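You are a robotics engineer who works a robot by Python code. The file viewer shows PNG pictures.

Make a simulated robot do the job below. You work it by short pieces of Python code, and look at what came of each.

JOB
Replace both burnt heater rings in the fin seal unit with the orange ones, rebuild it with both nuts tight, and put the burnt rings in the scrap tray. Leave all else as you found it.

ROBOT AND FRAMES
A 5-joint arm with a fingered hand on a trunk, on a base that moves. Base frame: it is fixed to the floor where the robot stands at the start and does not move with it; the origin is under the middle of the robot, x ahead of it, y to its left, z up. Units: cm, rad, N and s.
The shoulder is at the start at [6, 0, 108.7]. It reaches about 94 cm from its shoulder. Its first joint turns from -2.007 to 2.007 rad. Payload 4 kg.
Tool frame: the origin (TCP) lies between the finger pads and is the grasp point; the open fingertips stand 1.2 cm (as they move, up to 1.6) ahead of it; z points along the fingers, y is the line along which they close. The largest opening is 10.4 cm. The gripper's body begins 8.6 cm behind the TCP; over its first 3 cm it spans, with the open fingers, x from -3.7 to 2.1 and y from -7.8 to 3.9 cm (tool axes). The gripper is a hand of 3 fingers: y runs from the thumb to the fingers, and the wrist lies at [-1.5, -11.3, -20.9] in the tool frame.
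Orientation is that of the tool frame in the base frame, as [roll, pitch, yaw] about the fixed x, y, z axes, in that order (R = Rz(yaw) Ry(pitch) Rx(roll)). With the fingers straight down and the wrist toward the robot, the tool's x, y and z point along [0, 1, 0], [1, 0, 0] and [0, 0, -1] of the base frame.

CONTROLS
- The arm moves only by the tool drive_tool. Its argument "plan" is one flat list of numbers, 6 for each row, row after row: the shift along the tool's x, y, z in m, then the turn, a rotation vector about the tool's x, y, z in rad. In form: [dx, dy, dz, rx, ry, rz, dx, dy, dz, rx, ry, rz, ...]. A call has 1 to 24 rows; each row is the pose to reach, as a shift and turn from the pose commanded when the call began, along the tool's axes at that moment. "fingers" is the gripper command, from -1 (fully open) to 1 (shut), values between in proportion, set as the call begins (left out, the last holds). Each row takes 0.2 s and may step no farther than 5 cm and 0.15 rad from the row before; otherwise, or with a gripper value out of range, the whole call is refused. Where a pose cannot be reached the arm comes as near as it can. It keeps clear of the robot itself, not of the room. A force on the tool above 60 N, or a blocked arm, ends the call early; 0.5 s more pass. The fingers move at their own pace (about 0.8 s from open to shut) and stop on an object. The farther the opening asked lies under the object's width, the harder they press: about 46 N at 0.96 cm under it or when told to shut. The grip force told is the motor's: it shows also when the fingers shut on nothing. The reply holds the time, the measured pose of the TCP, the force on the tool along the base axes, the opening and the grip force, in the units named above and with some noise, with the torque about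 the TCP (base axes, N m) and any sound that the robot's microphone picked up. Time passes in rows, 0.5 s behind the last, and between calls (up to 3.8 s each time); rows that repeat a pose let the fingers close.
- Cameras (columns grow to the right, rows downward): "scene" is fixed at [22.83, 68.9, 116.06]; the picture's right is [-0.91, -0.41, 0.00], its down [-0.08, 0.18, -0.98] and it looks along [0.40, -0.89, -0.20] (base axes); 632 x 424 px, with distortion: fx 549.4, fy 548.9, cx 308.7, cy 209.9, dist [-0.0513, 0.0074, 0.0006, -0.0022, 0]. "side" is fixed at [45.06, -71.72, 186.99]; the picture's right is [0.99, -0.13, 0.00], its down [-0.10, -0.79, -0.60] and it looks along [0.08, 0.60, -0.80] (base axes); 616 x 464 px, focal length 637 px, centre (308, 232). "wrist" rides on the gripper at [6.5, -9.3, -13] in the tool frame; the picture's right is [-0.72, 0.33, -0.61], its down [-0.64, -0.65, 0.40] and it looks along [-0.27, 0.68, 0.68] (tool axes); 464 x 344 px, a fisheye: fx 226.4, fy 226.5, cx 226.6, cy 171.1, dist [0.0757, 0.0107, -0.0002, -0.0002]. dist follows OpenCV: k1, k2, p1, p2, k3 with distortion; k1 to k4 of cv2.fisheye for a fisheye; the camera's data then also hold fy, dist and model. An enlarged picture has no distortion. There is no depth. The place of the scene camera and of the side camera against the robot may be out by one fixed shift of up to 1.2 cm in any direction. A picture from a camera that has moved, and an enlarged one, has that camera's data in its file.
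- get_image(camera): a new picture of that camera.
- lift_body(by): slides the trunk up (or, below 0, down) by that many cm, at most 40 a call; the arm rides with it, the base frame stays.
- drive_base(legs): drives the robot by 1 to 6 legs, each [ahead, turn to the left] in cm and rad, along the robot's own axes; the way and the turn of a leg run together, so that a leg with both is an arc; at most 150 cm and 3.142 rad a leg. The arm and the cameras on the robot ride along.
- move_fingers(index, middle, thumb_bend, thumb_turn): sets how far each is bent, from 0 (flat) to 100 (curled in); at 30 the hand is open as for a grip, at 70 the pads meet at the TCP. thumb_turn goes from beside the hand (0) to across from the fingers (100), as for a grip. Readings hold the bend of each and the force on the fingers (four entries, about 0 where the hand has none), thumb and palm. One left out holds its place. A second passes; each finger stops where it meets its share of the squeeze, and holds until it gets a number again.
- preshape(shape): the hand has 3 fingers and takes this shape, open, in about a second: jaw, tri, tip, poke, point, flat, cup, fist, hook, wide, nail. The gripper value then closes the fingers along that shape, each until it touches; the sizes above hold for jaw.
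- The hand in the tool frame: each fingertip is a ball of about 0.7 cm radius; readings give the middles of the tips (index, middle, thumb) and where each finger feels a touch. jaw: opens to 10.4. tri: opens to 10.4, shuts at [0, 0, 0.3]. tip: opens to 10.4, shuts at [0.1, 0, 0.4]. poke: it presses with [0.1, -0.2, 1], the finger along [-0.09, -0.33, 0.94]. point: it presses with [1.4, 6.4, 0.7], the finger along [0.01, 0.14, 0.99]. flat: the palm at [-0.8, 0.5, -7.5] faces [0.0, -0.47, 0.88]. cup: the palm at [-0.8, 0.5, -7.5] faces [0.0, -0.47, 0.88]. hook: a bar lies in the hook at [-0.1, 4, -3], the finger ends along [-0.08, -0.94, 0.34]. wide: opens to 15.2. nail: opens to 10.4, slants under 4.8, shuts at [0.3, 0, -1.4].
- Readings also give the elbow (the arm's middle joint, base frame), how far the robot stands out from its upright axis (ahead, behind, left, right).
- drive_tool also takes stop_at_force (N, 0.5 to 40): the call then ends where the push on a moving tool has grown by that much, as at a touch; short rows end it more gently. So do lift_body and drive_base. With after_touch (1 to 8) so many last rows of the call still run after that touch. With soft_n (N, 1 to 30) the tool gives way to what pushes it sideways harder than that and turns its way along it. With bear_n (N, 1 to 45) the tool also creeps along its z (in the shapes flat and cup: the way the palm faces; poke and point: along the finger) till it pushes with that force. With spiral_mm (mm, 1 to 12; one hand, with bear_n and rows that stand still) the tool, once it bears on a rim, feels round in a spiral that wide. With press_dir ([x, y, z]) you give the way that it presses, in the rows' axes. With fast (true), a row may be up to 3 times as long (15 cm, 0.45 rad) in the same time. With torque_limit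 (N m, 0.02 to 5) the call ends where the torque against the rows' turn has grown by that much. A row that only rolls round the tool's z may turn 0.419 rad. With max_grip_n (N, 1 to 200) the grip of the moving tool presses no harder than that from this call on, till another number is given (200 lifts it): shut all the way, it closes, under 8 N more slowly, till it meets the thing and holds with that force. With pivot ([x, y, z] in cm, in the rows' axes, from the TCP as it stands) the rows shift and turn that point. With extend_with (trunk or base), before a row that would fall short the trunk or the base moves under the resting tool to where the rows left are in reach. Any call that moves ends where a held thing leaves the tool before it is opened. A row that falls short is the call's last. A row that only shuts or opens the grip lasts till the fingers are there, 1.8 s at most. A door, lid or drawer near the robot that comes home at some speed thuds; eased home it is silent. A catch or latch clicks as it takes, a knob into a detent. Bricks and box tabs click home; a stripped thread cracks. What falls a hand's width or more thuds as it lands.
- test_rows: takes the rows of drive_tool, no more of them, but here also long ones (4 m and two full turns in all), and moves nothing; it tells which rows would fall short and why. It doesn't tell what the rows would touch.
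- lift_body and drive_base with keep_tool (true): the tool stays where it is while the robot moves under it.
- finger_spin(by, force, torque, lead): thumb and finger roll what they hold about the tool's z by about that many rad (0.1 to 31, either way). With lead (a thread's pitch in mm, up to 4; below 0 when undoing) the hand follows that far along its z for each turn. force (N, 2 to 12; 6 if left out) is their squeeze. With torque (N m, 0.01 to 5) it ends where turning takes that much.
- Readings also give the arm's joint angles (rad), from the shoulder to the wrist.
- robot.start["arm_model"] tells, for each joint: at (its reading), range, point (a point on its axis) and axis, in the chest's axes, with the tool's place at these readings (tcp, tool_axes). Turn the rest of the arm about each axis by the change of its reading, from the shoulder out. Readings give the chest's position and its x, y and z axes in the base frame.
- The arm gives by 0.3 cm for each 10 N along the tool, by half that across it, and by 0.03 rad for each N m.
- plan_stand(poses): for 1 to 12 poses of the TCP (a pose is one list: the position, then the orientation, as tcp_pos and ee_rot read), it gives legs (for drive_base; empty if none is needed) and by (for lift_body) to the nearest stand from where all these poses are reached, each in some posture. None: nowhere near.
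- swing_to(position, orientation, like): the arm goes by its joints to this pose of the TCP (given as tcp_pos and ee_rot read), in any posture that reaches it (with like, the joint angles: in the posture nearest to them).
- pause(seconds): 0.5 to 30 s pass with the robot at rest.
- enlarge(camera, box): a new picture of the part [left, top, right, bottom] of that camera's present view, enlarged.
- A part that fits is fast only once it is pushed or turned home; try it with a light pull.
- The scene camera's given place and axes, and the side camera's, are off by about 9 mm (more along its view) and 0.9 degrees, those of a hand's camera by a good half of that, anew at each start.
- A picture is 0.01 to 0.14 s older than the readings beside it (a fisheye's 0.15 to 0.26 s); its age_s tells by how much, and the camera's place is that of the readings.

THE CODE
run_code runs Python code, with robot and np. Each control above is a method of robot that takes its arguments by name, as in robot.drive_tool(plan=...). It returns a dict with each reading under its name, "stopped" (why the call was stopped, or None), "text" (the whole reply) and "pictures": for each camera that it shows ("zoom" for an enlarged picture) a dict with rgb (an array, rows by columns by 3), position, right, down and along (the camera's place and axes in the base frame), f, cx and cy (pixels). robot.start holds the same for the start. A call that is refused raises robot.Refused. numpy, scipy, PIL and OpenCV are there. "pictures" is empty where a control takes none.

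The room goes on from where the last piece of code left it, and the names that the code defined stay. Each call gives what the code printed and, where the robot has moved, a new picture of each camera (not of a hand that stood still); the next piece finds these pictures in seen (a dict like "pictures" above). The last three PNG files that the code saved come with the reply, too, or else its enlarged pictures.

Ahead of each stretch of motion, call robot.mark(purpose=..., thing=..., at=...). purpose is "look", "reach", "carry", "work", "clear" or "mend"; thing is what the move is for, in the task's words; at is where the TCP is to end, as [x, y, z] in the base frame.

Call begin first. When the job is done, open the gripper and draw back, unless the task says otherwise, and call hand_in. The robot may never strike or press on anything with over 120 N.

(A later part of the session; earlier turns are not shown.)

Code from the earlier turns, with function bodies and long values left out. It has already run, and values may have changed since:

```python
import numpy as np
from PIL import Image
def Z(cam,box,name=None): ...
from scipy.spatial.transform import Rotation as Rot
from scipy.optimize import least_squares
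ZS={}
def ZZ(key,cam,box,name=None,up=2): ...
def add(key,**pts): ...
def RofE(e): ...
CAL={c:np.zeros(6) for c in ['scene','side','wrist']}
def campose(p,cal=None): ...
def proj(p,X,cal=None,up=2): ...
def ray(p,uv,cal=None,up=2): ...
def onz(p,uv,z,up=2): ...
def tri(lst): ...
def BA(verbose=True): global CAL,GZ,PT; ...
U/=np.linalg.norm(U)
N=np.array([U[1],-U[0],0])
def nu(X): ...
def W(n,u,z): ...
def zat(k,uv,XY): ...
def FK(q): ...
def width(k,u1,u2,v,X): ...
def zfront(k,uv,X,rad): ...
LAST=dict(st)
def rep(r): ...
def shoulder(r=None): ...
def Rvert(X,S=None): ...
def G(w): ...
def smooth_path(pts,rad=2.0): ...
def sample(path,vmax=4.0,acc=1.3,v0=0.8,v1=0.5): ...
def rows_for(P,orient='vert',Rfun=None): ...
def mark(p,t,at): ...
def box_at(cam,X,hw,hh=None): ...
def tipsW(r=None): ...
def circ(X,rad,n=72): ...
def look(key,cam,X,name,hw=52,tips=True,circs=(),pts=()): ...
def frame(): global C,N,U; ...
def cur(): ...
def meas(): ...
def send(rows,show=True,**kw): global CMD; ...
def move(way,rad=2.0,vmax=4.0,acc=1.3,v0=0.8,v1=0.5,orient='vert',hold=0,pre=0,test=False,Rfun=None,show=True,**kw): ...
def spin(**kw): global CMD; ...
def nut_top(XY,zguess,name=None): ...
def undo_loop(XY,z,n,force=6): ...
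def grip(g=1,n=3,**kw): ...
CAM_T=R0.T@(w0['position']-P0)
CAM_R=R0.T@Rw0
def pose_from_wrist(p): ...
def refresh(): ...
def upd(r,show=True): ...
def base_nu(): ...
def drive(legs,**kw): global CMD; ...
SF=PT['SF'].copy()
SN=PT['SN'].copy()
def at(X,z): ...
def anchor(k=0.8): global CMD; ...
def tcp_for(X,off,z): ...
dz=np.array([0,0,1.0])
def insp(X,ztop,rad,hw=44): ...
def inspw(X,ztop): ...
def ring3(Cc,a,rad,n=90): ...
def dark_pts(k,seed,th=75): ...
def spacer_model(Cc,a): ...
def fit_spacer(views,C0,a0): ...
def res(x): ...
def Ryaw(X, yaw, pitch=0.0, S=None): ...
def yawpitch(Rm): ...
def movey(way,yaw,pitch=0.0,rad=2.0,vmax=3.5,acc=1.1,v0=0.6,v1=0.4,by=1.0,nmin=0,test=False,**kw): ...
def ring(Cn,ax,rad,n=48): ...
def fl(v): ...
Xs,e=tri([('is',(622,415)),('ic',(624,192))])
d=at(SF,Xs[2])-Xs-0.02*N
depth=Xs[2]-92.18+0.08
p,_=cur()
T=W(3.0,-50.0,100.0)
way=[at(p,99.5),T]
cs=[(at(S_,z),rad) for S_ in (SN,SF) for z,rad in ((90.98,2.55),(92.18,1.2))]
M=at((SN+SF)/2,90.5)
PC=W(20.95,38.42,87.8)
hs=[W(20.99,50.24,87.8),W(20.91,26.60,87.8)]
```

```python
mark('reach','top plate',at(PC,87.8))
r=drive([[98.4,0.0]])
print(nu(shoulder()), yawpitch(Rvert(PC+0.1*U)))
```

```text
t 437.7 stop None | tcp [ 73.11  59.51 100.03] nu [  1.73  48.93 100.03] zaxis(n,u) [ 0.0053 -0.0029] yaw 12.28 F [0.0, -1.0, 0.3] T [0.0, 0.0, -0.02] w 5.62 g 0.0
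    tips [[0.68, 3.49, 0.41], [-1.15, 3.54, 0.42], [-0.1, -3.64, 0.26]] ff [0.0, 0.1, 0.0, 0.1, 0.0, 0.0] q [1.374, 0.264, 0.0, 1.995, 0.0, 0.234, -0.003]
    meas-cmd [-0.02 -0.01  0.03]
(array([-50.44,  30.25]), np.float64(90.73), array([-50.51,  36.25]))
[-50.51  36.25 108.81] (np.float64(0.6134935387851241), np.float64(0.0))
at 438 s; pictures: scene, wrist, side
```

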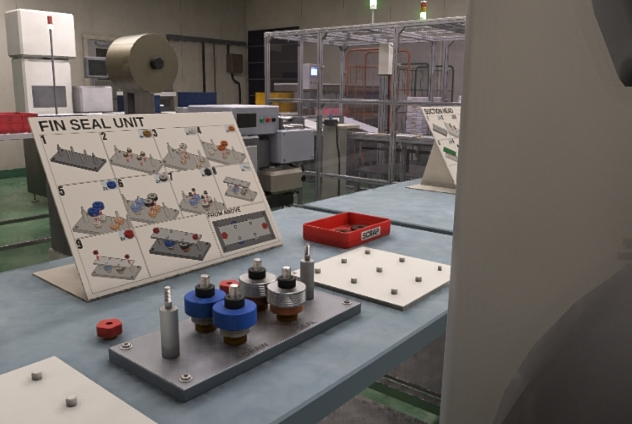

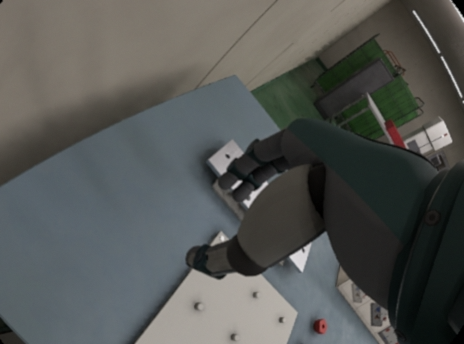

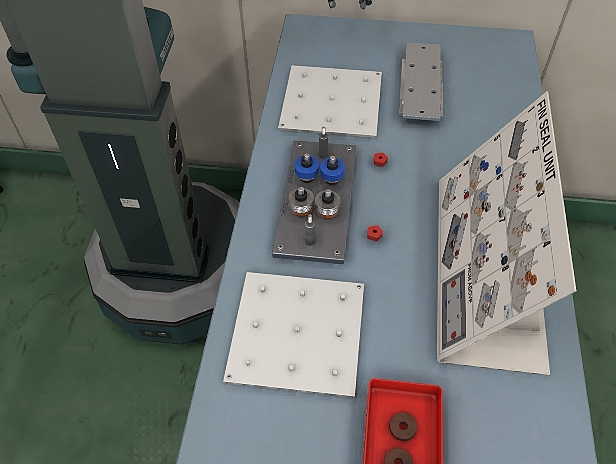

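```python
OFFP=np.array([-0.05,0.0,0])
Tg=tcp_for(PC,OFFP,87.8)
mark('reach','top plate',Tg)
way=[at(Tg,94.0)-0.5*N,at(Tg,89.6)]
r=move(way,rad=3.0,vmax=3.6,acc=0.9,v0=0.7,v1=0.3,fingers=G(9.8))
look('s','side',PC,'a.png',hw=44,pts=hs+[PC])
r2=robot.get_image(camera='wrist'); pw=r2['pictures']['wrist']
Image.fromarray(pw['rgb']).resize((1392,1032),Image.BICUBIC).save('b.png')
print(nu(Tg),[nu(t) for t in tipsW()])
```

```text
t 440.9 stop None | tcp [88.99 44.37 89.72] nu [21.02 38.48 89.72] zaxis(n,u) [ 0.0036 -0.0009] yaw 0.82 F [-0.1, -0.1, -0.5] T [0.01, 0.0, -0.01] w 9.58 g 0.1
    tips [[0.62, 5.65, 0.43], [-1.01, 5.54, 0.32], [0.07, -5.78, 0.21]] ff [0.0, 0.0, 0.1, 0.0, 0.0, 0.0] q [1.571, 0.883, 0.0, 1.283, 0.0, 0.325, -0.002]
    extra {"joints allow a turn about the tool's z of": [0.0, 0.0]}
    meas-cmd (n,u,z) [0.07 0.01 0.12] rot [-0.0036 -0.001  -0.0043]
s tip [965. 391.] s tip [961. 447.] s tip [285. 359.] 
[20.95 38.47 87.8 ] [array([26.66, 39.18, 89.31]), array([26.58, 37.55, 89.42]), array([15.24, 38.47, 89.49])]
at 441 s; pictures: scene, wrist, side, a.png, b.png
```

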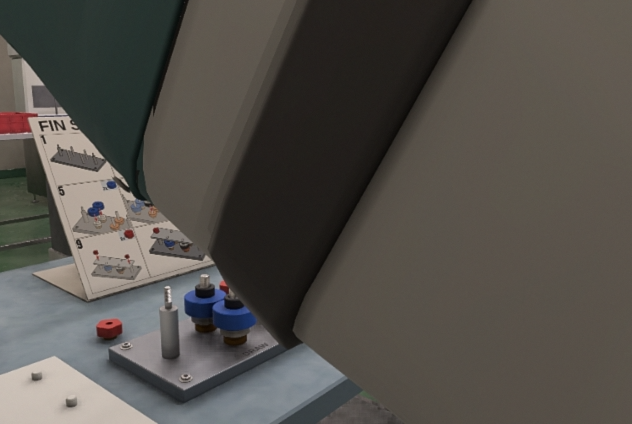

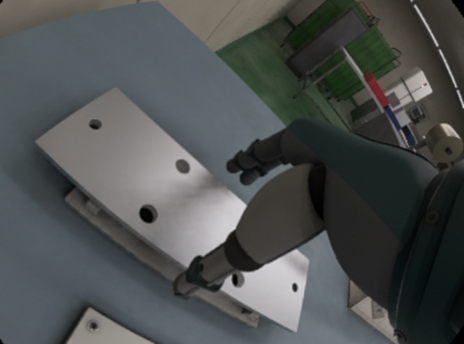

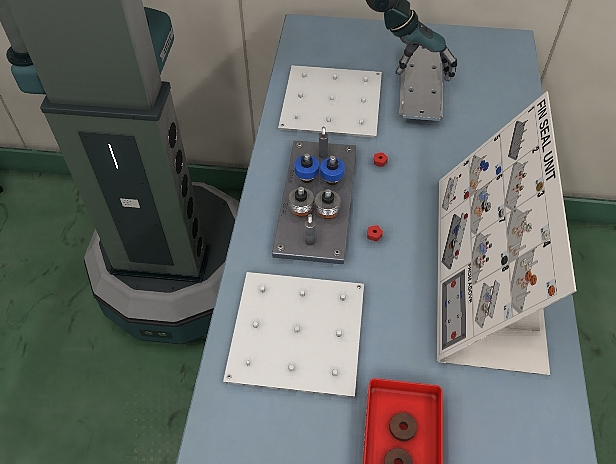

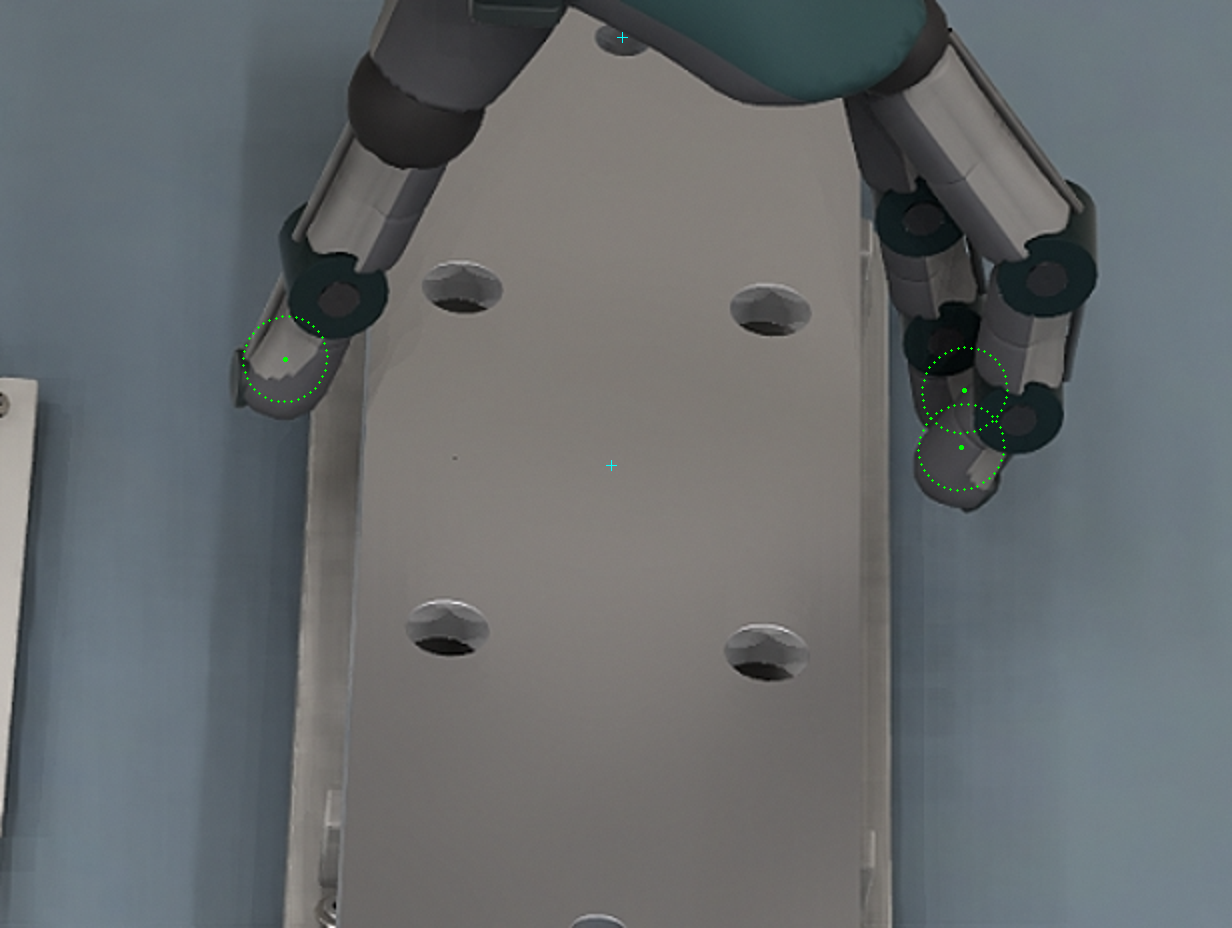

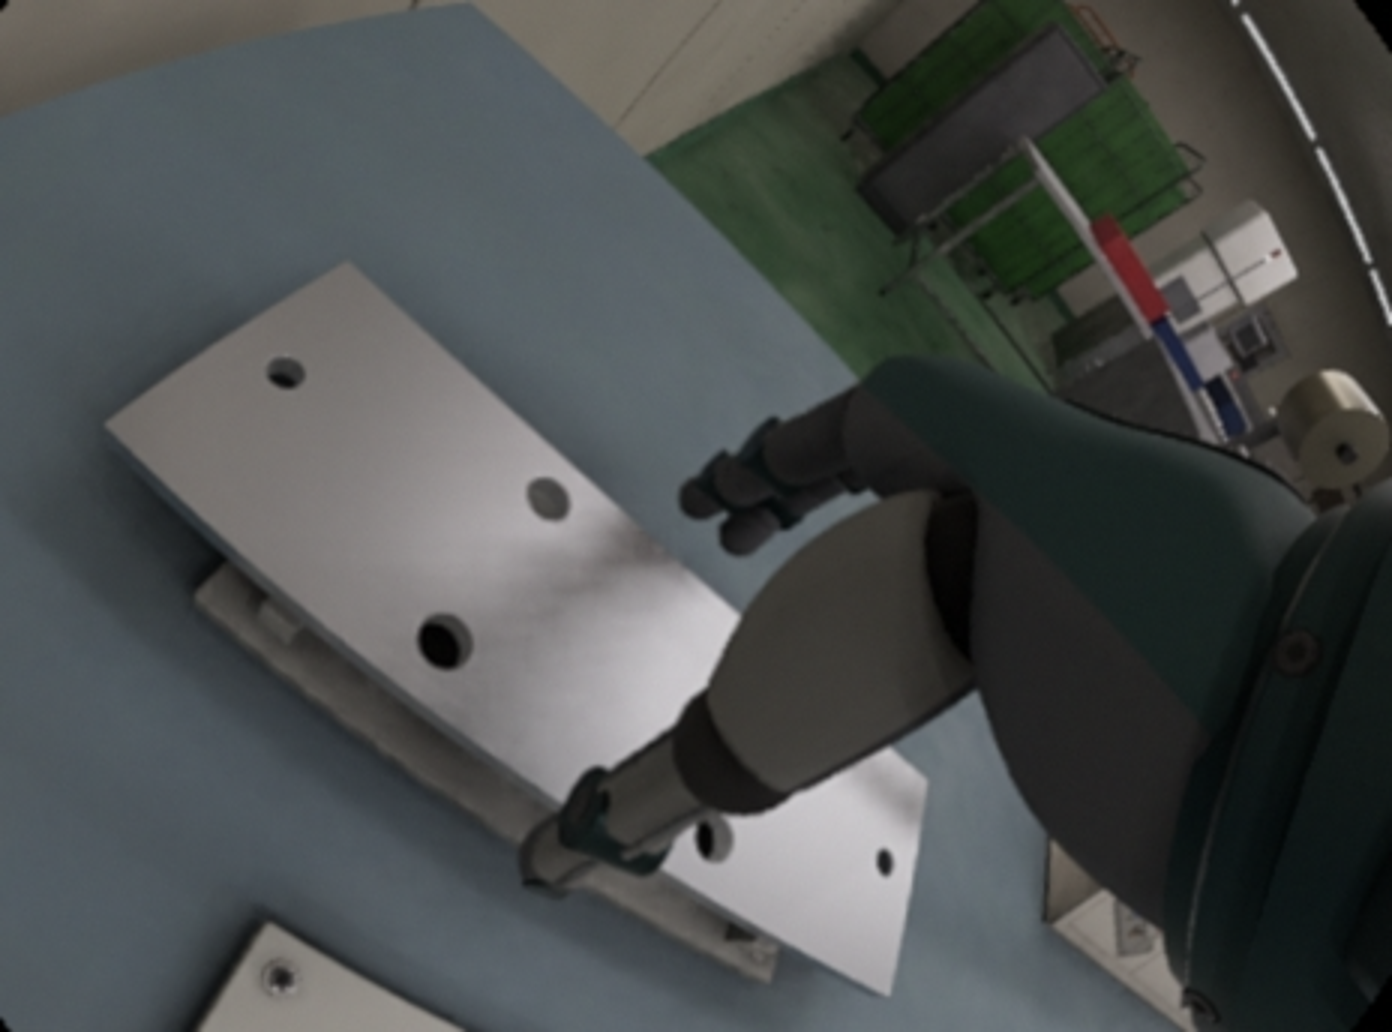

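```python
print({k:v for k,v in pw.items() if k!='rgb'})
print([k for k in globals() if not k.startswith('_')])
im=Image.fromarray(pw['rgb'])
def crop(box,k,name):
    c=im.crop(box); c=c.resize((c.width*k,c.height*k),Image.BICUBIC); a=np.array(c).astype(float); a=np.clip((a/255)**0.6*255,0,255).astype('uint8'); Image.fromarray(a).save(name)
crop((160,130,280,310),7,'a.png')
z1=robot.enlarge(camera='wrist',box=[210,135,290,195])['pictures']['zoom']
Image.fromarray((np.clip((z1['rgb']/255.)**0.6,0,1)*255).astype('uint8')).resize((928,696),Image.BICUBIC).save('b.png')
z2=robot.enlarge(camera='wrist',box=[155,245,235,305])['pictures']['zoom']
Image.fromarray((np.clip((z2['rgb']/255.)**0.6,0,1)*255).astype('uint8')).resize((928,696),Image.BICUBIC).save('c.png')
print({k:v for k,v in z1.items() if k!='rgb'},z1['rgb'].shape)
print({k:v for k,v in z2.items() if k!='rgb'},z2['rgb'].shape)
```

```text
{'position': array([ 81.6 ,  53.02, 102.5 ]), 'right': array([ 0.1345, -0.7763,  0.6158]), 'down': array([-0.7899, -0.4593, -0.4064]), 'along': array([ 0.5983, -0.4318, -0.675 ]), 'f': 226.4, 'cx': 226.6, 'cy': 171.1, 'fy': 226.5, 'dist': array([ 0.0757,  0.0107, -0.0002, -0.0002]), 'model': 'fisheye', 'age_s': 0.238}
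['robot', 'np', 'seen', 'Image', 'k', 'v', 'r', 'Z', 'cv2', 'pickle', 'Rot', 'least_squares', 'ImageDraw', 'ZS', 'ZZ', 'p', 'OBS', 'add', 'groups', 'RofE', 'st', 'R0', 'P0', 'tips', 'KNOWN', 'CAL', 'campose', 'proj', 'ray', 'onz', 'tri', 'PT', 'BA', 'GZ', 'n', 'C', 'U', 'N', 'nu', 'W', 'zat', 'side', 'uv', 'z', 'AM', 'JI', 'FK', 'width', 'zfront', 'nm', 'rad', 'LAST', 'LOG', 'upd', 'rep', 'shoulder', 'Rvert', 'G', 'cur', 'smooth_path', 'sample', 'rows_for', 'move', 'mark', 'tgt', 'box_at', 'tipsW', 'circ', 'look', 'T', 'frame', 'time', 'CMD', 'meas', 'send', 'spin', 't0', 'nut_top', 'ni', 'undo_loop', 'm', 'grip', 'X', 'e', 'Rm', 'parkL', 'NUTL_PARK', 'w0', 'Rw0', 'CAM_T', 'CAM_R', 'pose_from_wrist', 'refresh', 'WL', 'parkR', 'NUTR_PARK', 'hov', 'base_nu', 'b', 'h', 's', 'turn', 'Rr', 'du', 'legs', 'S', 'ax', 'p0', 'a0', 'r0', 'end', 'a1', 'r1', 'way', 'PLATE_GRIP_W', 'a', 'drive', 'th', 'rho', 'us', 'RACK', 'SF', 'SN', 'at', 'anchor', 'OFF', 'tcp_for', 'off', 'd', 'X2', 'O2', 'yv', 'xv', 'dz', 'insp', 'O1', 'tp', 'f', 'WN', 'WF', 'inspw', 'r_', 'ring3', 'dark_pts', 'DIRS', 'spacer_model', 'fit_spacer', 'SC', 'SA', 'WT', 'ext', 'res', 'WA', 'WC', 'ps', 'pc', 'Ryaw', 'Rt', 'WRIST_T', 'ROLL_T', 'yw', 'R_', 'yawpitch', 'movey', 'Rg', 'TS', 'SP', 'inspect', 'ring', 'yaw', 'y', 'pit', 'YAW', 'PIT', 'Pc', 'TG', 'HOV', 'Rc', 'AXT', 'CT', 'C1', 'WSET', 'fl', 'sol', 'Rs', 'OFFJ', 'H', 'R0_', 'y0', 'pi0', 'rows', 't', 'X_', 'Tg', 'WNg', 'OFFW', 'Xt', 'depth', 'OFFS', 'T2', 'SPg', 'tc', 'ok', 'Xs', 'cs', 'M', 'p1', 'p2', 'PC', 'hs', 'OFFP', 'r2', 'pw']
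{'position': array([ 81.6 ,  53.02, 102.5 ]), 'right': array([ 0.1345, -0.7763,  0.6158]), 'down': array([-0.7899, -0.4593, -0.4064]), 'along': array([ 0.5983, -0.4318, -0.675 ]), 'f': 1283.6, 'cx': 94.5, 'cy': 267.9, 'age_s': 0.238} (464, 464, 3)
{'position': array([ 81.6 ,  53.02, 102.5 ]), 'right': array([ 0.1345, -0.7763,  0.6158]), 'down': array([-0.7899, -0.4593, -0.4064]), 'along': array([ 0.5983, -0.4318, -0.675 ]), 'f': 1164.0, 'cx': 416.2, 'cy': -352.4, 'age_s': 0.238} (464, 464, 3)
at 441 s; pictures: a.png, b.png, c.png
```

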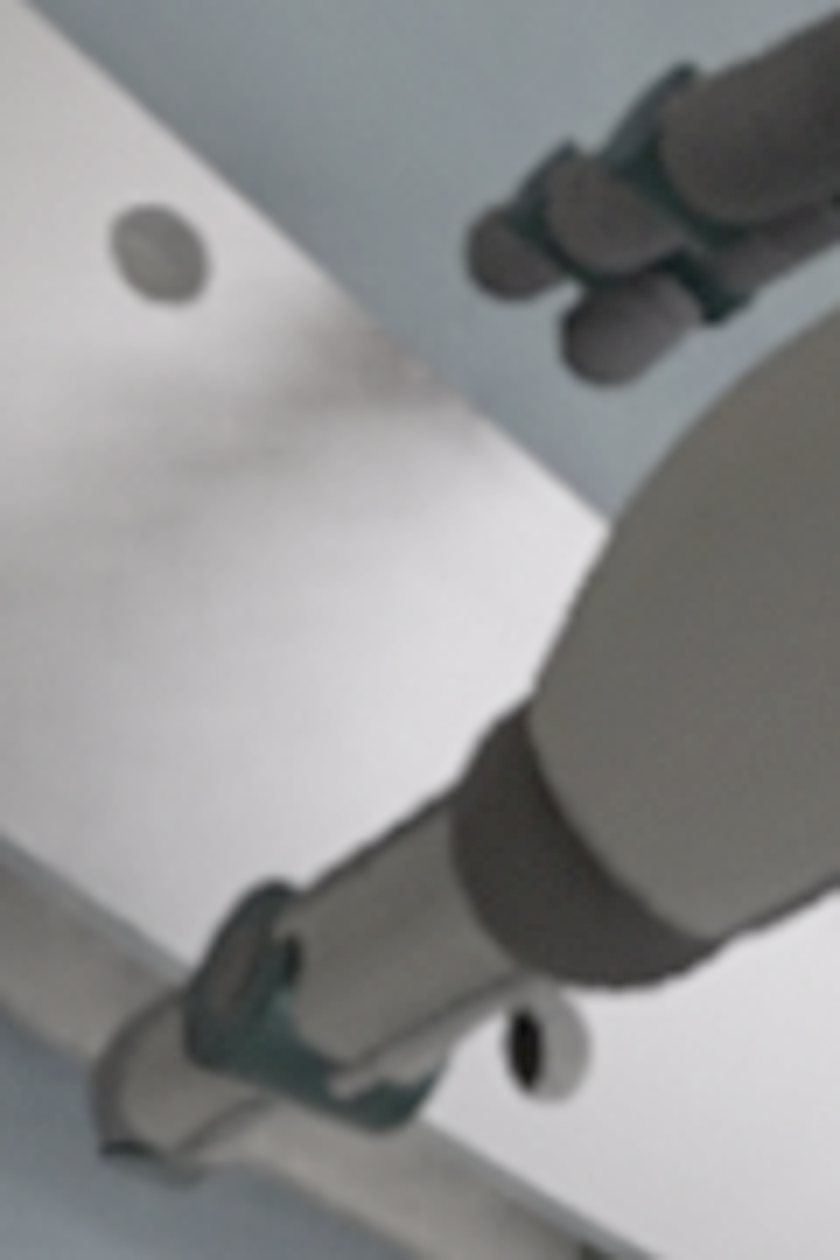

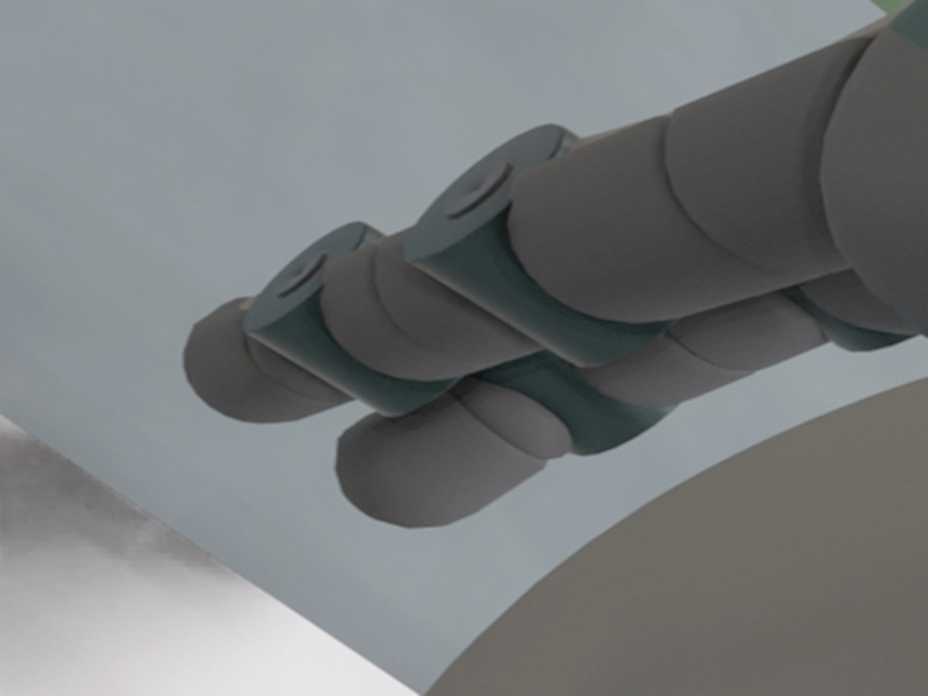

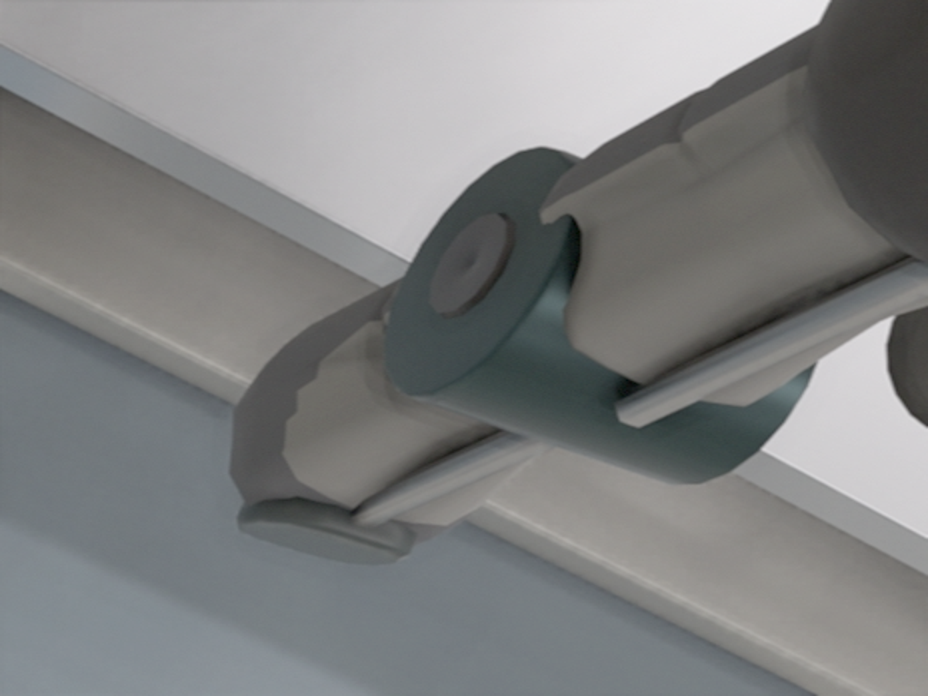

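```python
print(CAM_T,CAM_R, CAL.keys())
def fish(Xc):
    Xc=np.atleast_2d(Xc); rr=np.hypot(Xc[:,0],Xc[:,1]); th=np.arctan2(rr,Xc[:,2]); k=pw['dist']
    thd=th*(1+k[0]*th**2+k[1]*th**4+k[2]*th**6+k[3]*th**8)
    return np.stack([226.4*thd*Xc[:,0]/rr+226.6,226.5*thd*Xc[:,1]/rr+171.1],1)
pm,Rm_=meas()
Rw=np.array([pw['right'],pw['down'],pw['along']]); ow=np.array(pw['position'])
feat={(0,11.8):(286,372),(-2.65,4.49):(445,641),(2.65,4.49):(548,498),(0,-11.8):(885,862),(-4.2,13.5):(105,425),(4.2,13.5):(348,261),(4.2,-13.5):(928,783),(-2.65,-4.49):(714.5,838)}
tipobs=np.array([[233.7,165.7],[247.4,177.6],[185,285]])
tw=np.array(tipsW())
sideobs={1:(957,466),2:(285,377)}
def resid(x,out=False):
    dcam=x[0:3]; rc=x[3:6]; dh=x[6:9]; rh=x[9:12]; pu=x[12]; pz=x[13]; dt=x[14:23].reshape(3,3); py=x[23]; sc=x[24]
    Rh=Rot.from_rotvec(rh).as_matrix()
    # true hand = readings moved by dh and turned by rh about the TCP
    def H(X): return pm+dh+(np.array(X)-pm)@Rh.T
    o=H(ow+dcam); Rc_=Rw@Rot.from_rotvec(rc).as_matrix().T@Rh.T
    a=np.radians(-0.2)+py; e1=np.cos(a)*N+np.sin(a)*U; e2=-np.sin(a)*N+np.cos(a)*U
    o_s,_=campose(ZS['s']); v=(PC-o_s)/(PC-o_s)[2]
    Pc_=PC+pu*U+pz*v
    res=[]
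    for (n_,u_),uv in feat.items():
        if abs(u_)>13: u_=u_*(1+sc)
        res+=list((fish(Rc_@(Pc_+n_*e1+u_*e2-o))[0]-np.array(uv)/3)/0.35)
    T_=H(tw+dt)
    for i in range(3): res+=list((fish(Rc_@(T_[i]-o))[0]-tipobs[i])/(0.6 if i<2 else 1.2))
    for i,uv in sideobs.items(): res+=list((proj(ZS['s'],T_[i])-np.array(uv))/3.0)
    if out: return Pc_,T_,np.round(res,1)
    return np.r_[res,dcam/0.35,rc/0.006,dh/0.4,rh/0.004,pu/0.04,pz/0.15,dt.ravel()/0.07,py/0.003,sc/0.01]
s_=least_squares(resid,np.zeros(25)); x=s_.x
Pc_,T_,res=resid(x,True); print(res)
print('dcam(tool)',(Rm_.T@x[:3]).round(2),'rc',x[3:6].round(4),'dh n,u,z',np.round([x[6:9]@N,x[6:9]@U,x[8]],2),'rh',x[9:12].round(4),'pz',x[13].round(2),'py',np.degrees(x[23]).round(2))
print('plate',nu(Pc_),'tips',[nu(t) for t in T_])
rel=Pc_-(pm+x[6:9]); print('plate centre minus true TCP',np.round([rel@N,rel@U,rel[2]],2))
cov=np.linalg.inv(s_.jac.T@s_.jac); print(np.sqrt(np.diag(cov))[[6,7,8,13]].round(2))
```

```text
[  6.35367474  -9.26656723 -12.91409497] [[-0.72027826 -0.63895602 -0.27014656]
 [ 0.32480653 -0.65476273  0.68249778]
 [-0.61297438  0.40378943  0.67915623]] dict_keys(['scene', 'side', 'wrist'])
[-0.5  0.2 -0.   0.   1.   1.2  0.3  0.8 -0.7 -0.9  0.8  0.1  0.2 -2.3 -0.8 -0.2  0.1  0.4 -0.8  0.8  0.7  0.2  0.8 -0.7 -0.1 -0.3]
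dcam(tool) [-0.11 -0.08 -0.5 ] rc [0.0021 0.0007 0.0042] dh n,u,z [ 0.03  0.01 -0.33] rh [ 0.0014 -0.0004  0.0012] pz 0.02 py -0.06
plate [20.95 38.37 87.82] tips [array([26.71, 39.23, 88.99]), array([26.6 , 37.52, 89.1 ]), array([15.27, 38.5 , 89.12])]
plate centre minus true TCP [-0.1  -0.12 -1.57]
[0.08 0.16 0.14 0.13]
at 441 s; pictures: none, as the robot has not moved
```

```python
T2=at(Tg-0.03*N,87.87)
mark('reach','top plate',T2)
r=move([T2],vmax=0.6,acc=0.2,v0=0.4,v1=0.2,stop_at_force=4)
r=grip(1,3,max_grip_n=28)
print(LAST.get('touch'))
look('s','side',PC,'a.png',hw=44,pts=hs+[PC])
z1=robot.enlarge(camera='wrist',box=[150,140,290,290])['pictures']['zoom']
Image.fromarray((np.clip((z1['rgb']/255.)**0.6,0,1)*255).astype('uint8')).resize((928,928),Image.BICUBIC).save('b.png')
```

```text
t 442.2 stop None | tcp [88.81 44.44 87.8 ] nu [20.83 38.5  87.8 ] zaxis(n,u) [ 0.0036 -0.0009] yaw 0.82 F [-0.5, 0.3, -0.2] T [-0.01, -0.02, -0.01] w 9.58 g 0.1
    tips [[0.62, 5.65, 0.43], [-1.01, 5.54, 0.32], [0.07, -5.78, 0.21]] ff [0.0, 0.0, 0.0, 0.0, 0.0, 0.0] q [1.571, 0.909, 0.0, 1.292, 0.0, 0.293, -0.002]
    extra {"joints allow a turn about the tool's z of": [0.0, 0.0]}
    meas-cmd (n,u,z) [-0.09  0.03 -0.07] rot [-0.0036 -0.001  -0.0019]
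t 443.9 stop None | tcp [88.78 44.47 87.83] nu [20.79 38.52 87.83] zaxis(n,u) [ 0.0036 -0.0009] yaw 0.82 F [-1.4, 0.0, 0.0] T [-0.02, -0.01, 0.03] w 7.73 g 28.3
    tips [[0.51, 4.58, 0.43], [-1.06, 4.73, 0.4], [-0.09, -4.56, 0.31]] ff [18.1, 9.4, 0.1, 0.1, 28.6, 0.0] q [1.571, 0.908, 0.0, 1.292, 0.0, 0.291, -0.002]
    extra {'mean force': [-0.27, 0.07, -0.01], 'touch': [[0.65, 4.21, 0.37], [-1.16, 4.14, 0.36], [0.0, -4.21, 0.07]], "joints allow a turn about the tool's z of": [0.0, 0.0]}
    meas-cmd (n,u,z) [-0.13  0.05 -0.04] rot [-0.0036 -0.001  -0.0019]
[[0.65, 4.21, 0.37], [-1.16, 4.14, 0.36], [0.0, -4.21, 0.07]]
s tip [869. 477.] s tip [880. 536.] s tip [331. 461.]
at 444 s; pictures: scene, wrist, side, a.png, b.png
```

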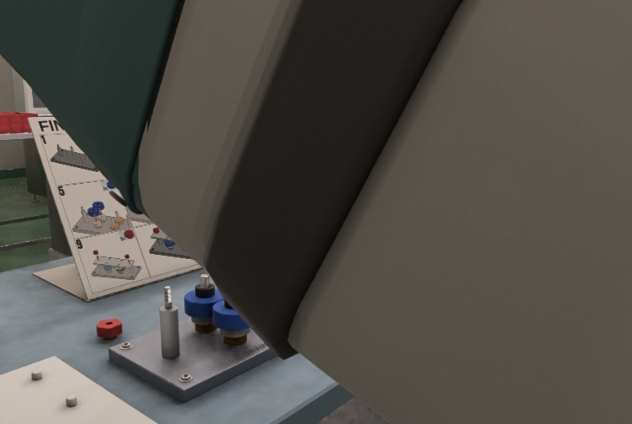

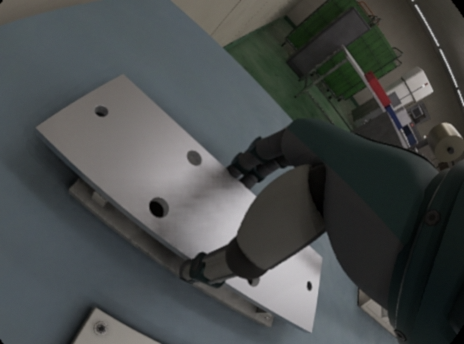

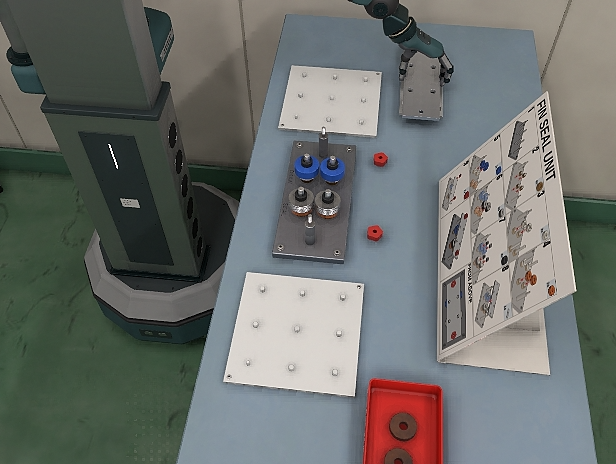

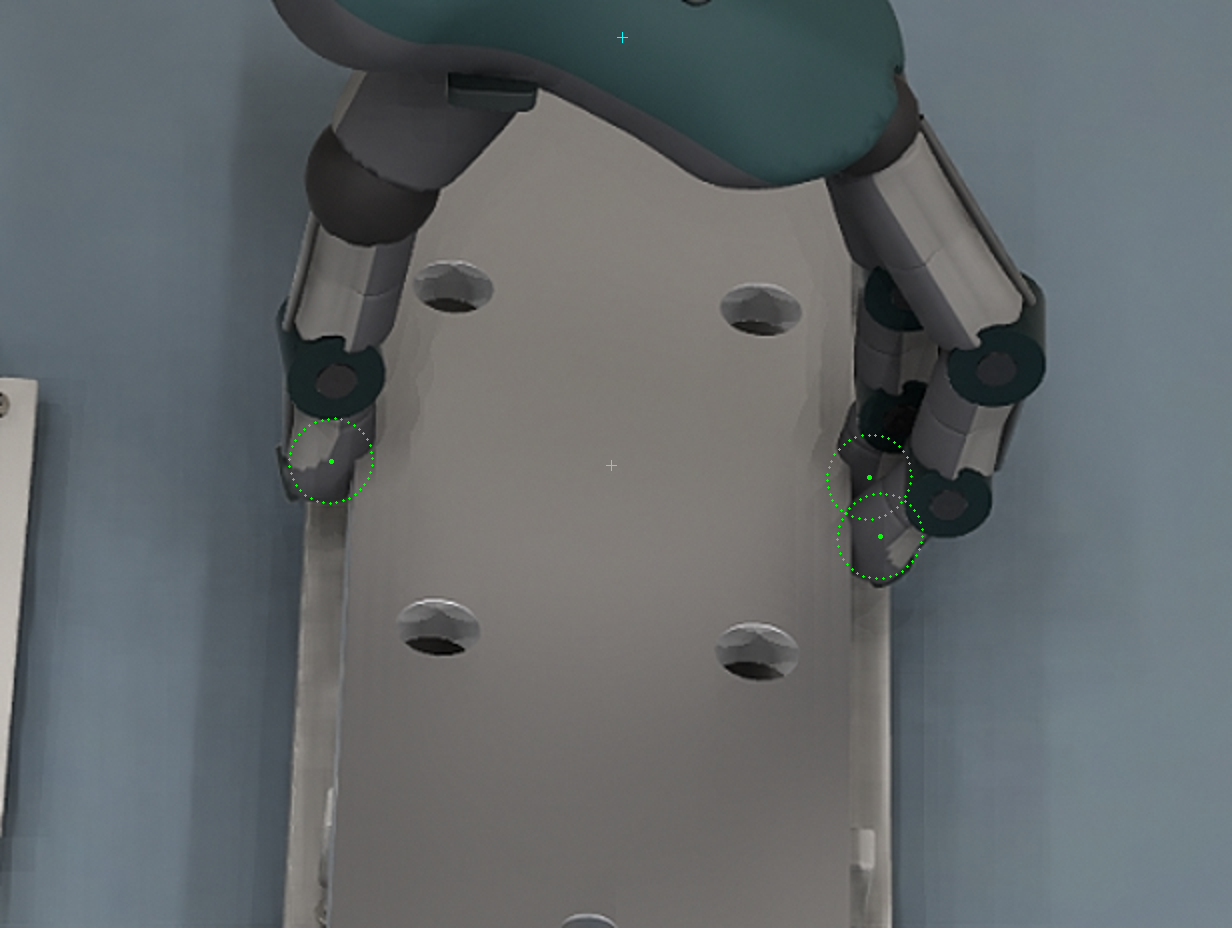

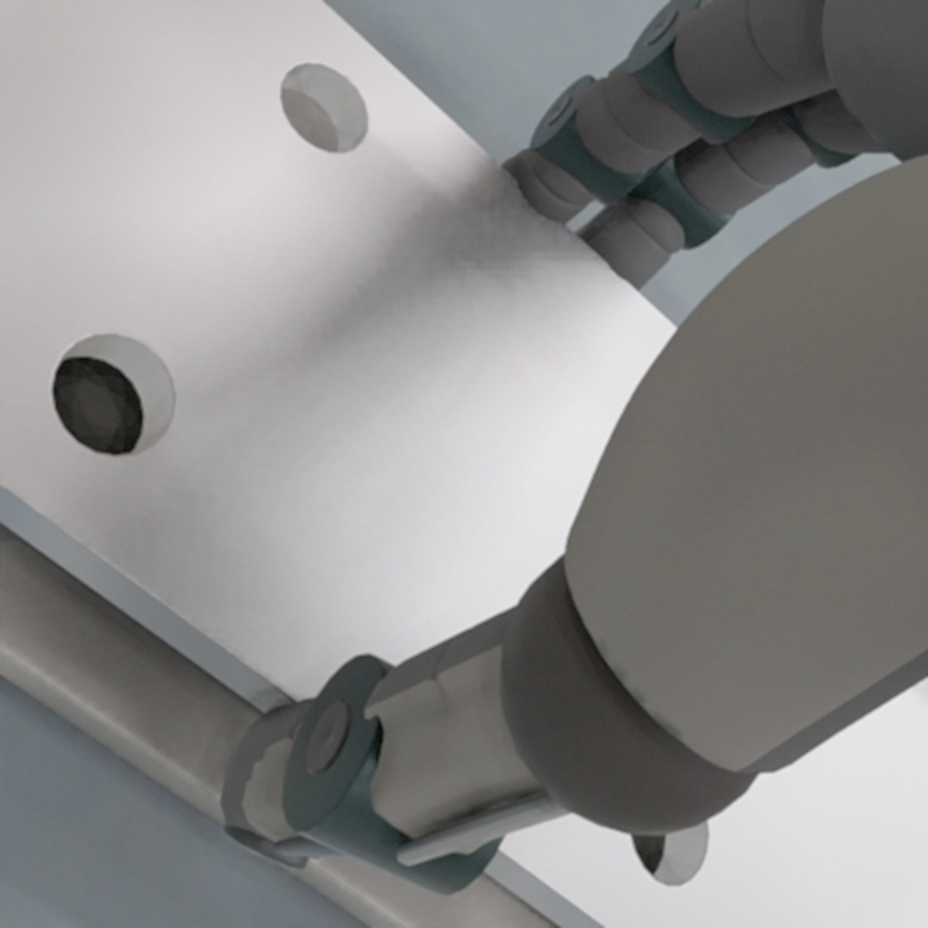

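```python
def wz():
    a=robot.enlarge(camera='wrist',box=[30,65,170,205])['pictures']['zoom']; b=robot.enlarge(camera='wrist',box=[270,245,350,340])['pictures']['zoom']; return a,b
WREF=wz(); PREF=meas()
p,Rc=cur()
mark('carry','top plate',p+2.0*dz)
r=move([p+2.0*dz],vmax=0.5,acc=0.08,v0=0.12,v1=0.35,orient='keep')
print(LAST.get('touch'))
W1=wz()
def cmpw(A,B,name):
    out=[]
    for a,b in zip(A,B):
        ga=a['rgb'].mean(2); gb=b['rgb'].mean(2); out.append(np.stack([ga,gb,gb],2))
    Image.fromarray(np.clip((np.hstack(out)/255)**0.7*255,0,255).astype('uint8')).resize((1392,696),Image.BICUBIC).save(name)
cmpw(WREF,W1,'b.png')
look('s','side',PC+2*dz,'a.png',hw=60,pts=[h+1.9*dz-0.15*N for h in hs])
```

```text
t 445.6 stop None | tcp [88.65 44.36 89.92] nu [20.7  38.38 89.92] zaxis(n,u) [ 0.0036 -0.0009] yaw 0.82 F [-0.2, -0.2, -5.0] T [0.02, 0.0, 0.03] w 7.74 g 28.6
    tips [[0.51, 4.58, 0.43], [-1.18, 4.65, 0.4], [-0.09, -4.56, 0.31]] ff [18.3, 9.7, 0.0, 0.0, 28.1, 0.0] q [1.571, 0.871, 0.0, 1.297, 0.0, 0.323, -0.002]
    extra {'touch': [[0.42, 4.3, 0.41], [-1.06, 4.25, 0.41], [-0.08, -4.11, 0.2]], "joints allow a turn about the tool's z of": [0.0, 0.0]}
    meas-cmd (n,u,z) [-0.22 -0.09  0.05] rot [-0.0036 -0.001  -0.0019]
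[[0.42, 4.3, 0.41], [-1.06, 4.25, 0.41], [-0.08, -4.11, 0.2]]
s tip [800. 472.] s tip [805. 518.] s tip [404. 460.]
at 446 s; pictures: scene, wrist, side, b.png, a.png
```

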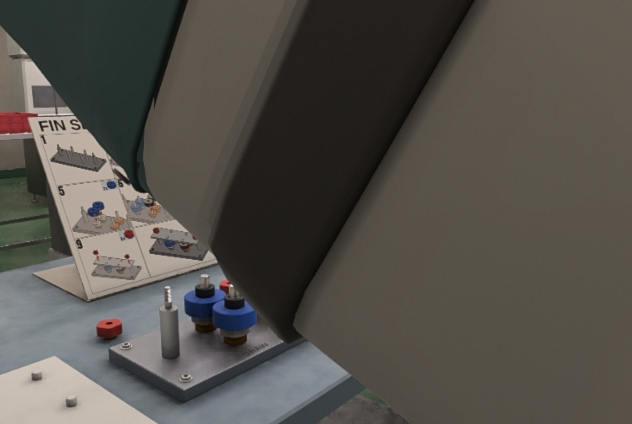

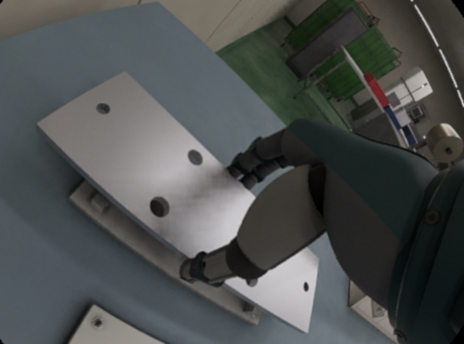

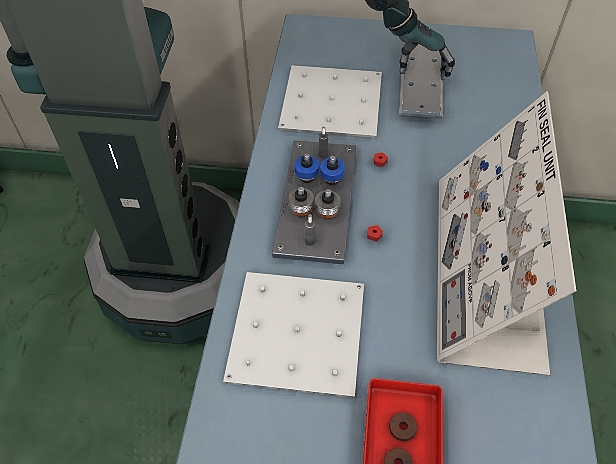

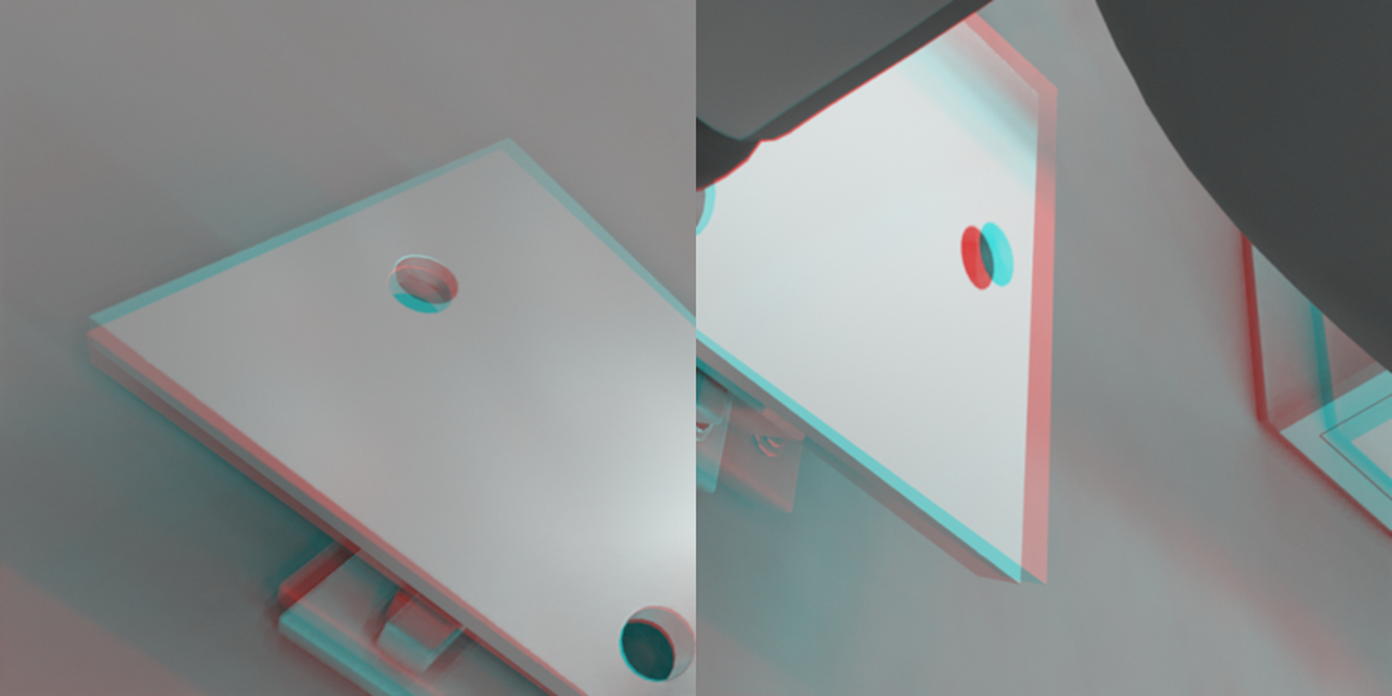

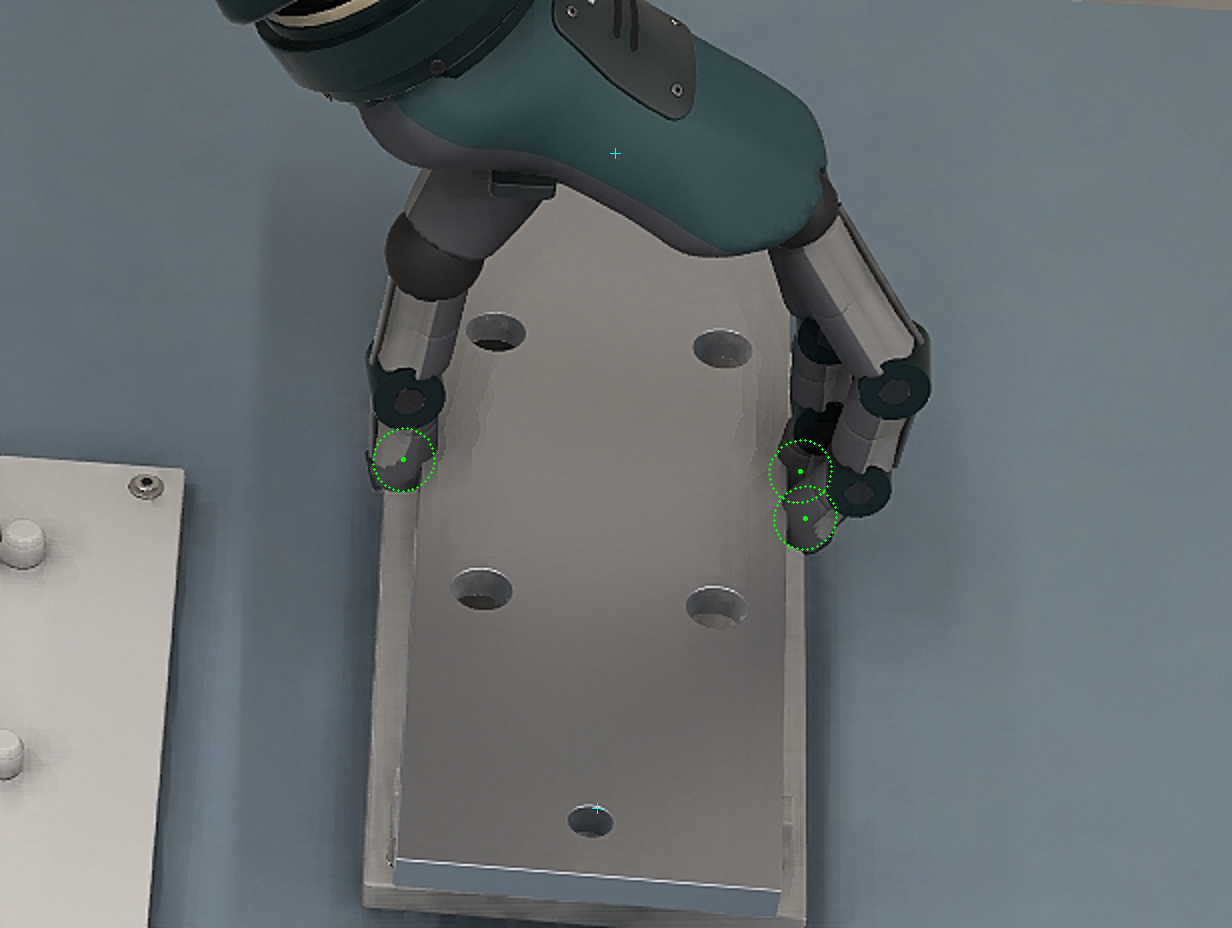

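```python
MOD=np.array([(-4.2,13.5),(4.2,13.5),(0,11.8),(4.2,-13.5),(-4.2,-13.5),(0,-11.8)])
def plate_cam(Wz,picks,x0=None):
    # picks in the 1392x696 double picture; returns the plate's pose in the (nominal) tool frame
    Rcw=CAM_R.T
    def rs(x):
        R_=Rot.from_rotvec(x[3:]).as_matrix(); out=[]
        for (n_,u_),(a,b) in zip(MOD,picks):
            z=Wz[0] if a<696 else Wz[1]; Xt_=x[:3]+R_@np.array([u_,n_,0]); Xc=Rcw@(Xt_-CAM_T)
            out+=[z['f']*Xc[0]/Xc[2]+z['cx']-(a%696)/1.5,z['f']*Xc[1]/Xc[2]+z['cy']-b/1.5]
        return out
    s=least_squares(rs,np.zeros(6)); return s.x,np.round(s.fun,1)
xr,e=plate_cam(WREF,[(88,335),(504,149),(420,289),(1058,89),(1047,582),(995,254)]); print(xr[:3].round(2),np.degrees(xr[3:]).round(2),e)
x1,e=plate_cam(W1,[(89,318),(510,139),(424,279),(1037,93),(1021,582),(979,257)]); print(x1[:3].round(2),np.degrees(x1[3:]).round(2),e)
print('change',(x1-xr)[:3].round(2),np.degrees((x1-xr)[3:]).round(2))
W2=wz(); cmpw(W1,W2,'b.png')
```

```text
[-0.42 -0.01  0.31] [0.15 0.08 1.35] [-0.1 -0.7 -1.1 -0.5  1.4  1.6 -0.2 -1.3 -0.7  1.4  0.6 -0.8]
[-0.4  -0.01  0.37] [0.39 1.58 1.61] [-0.3 -0.5 -1.2 -0.6  1.8  1.4  1.  -0.5  0.3  0.9 -1.5 -0.8]
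change [0.02 0.   0.06] [0.24 1.5  0.27]
at 446 s; pictures: b.png
```

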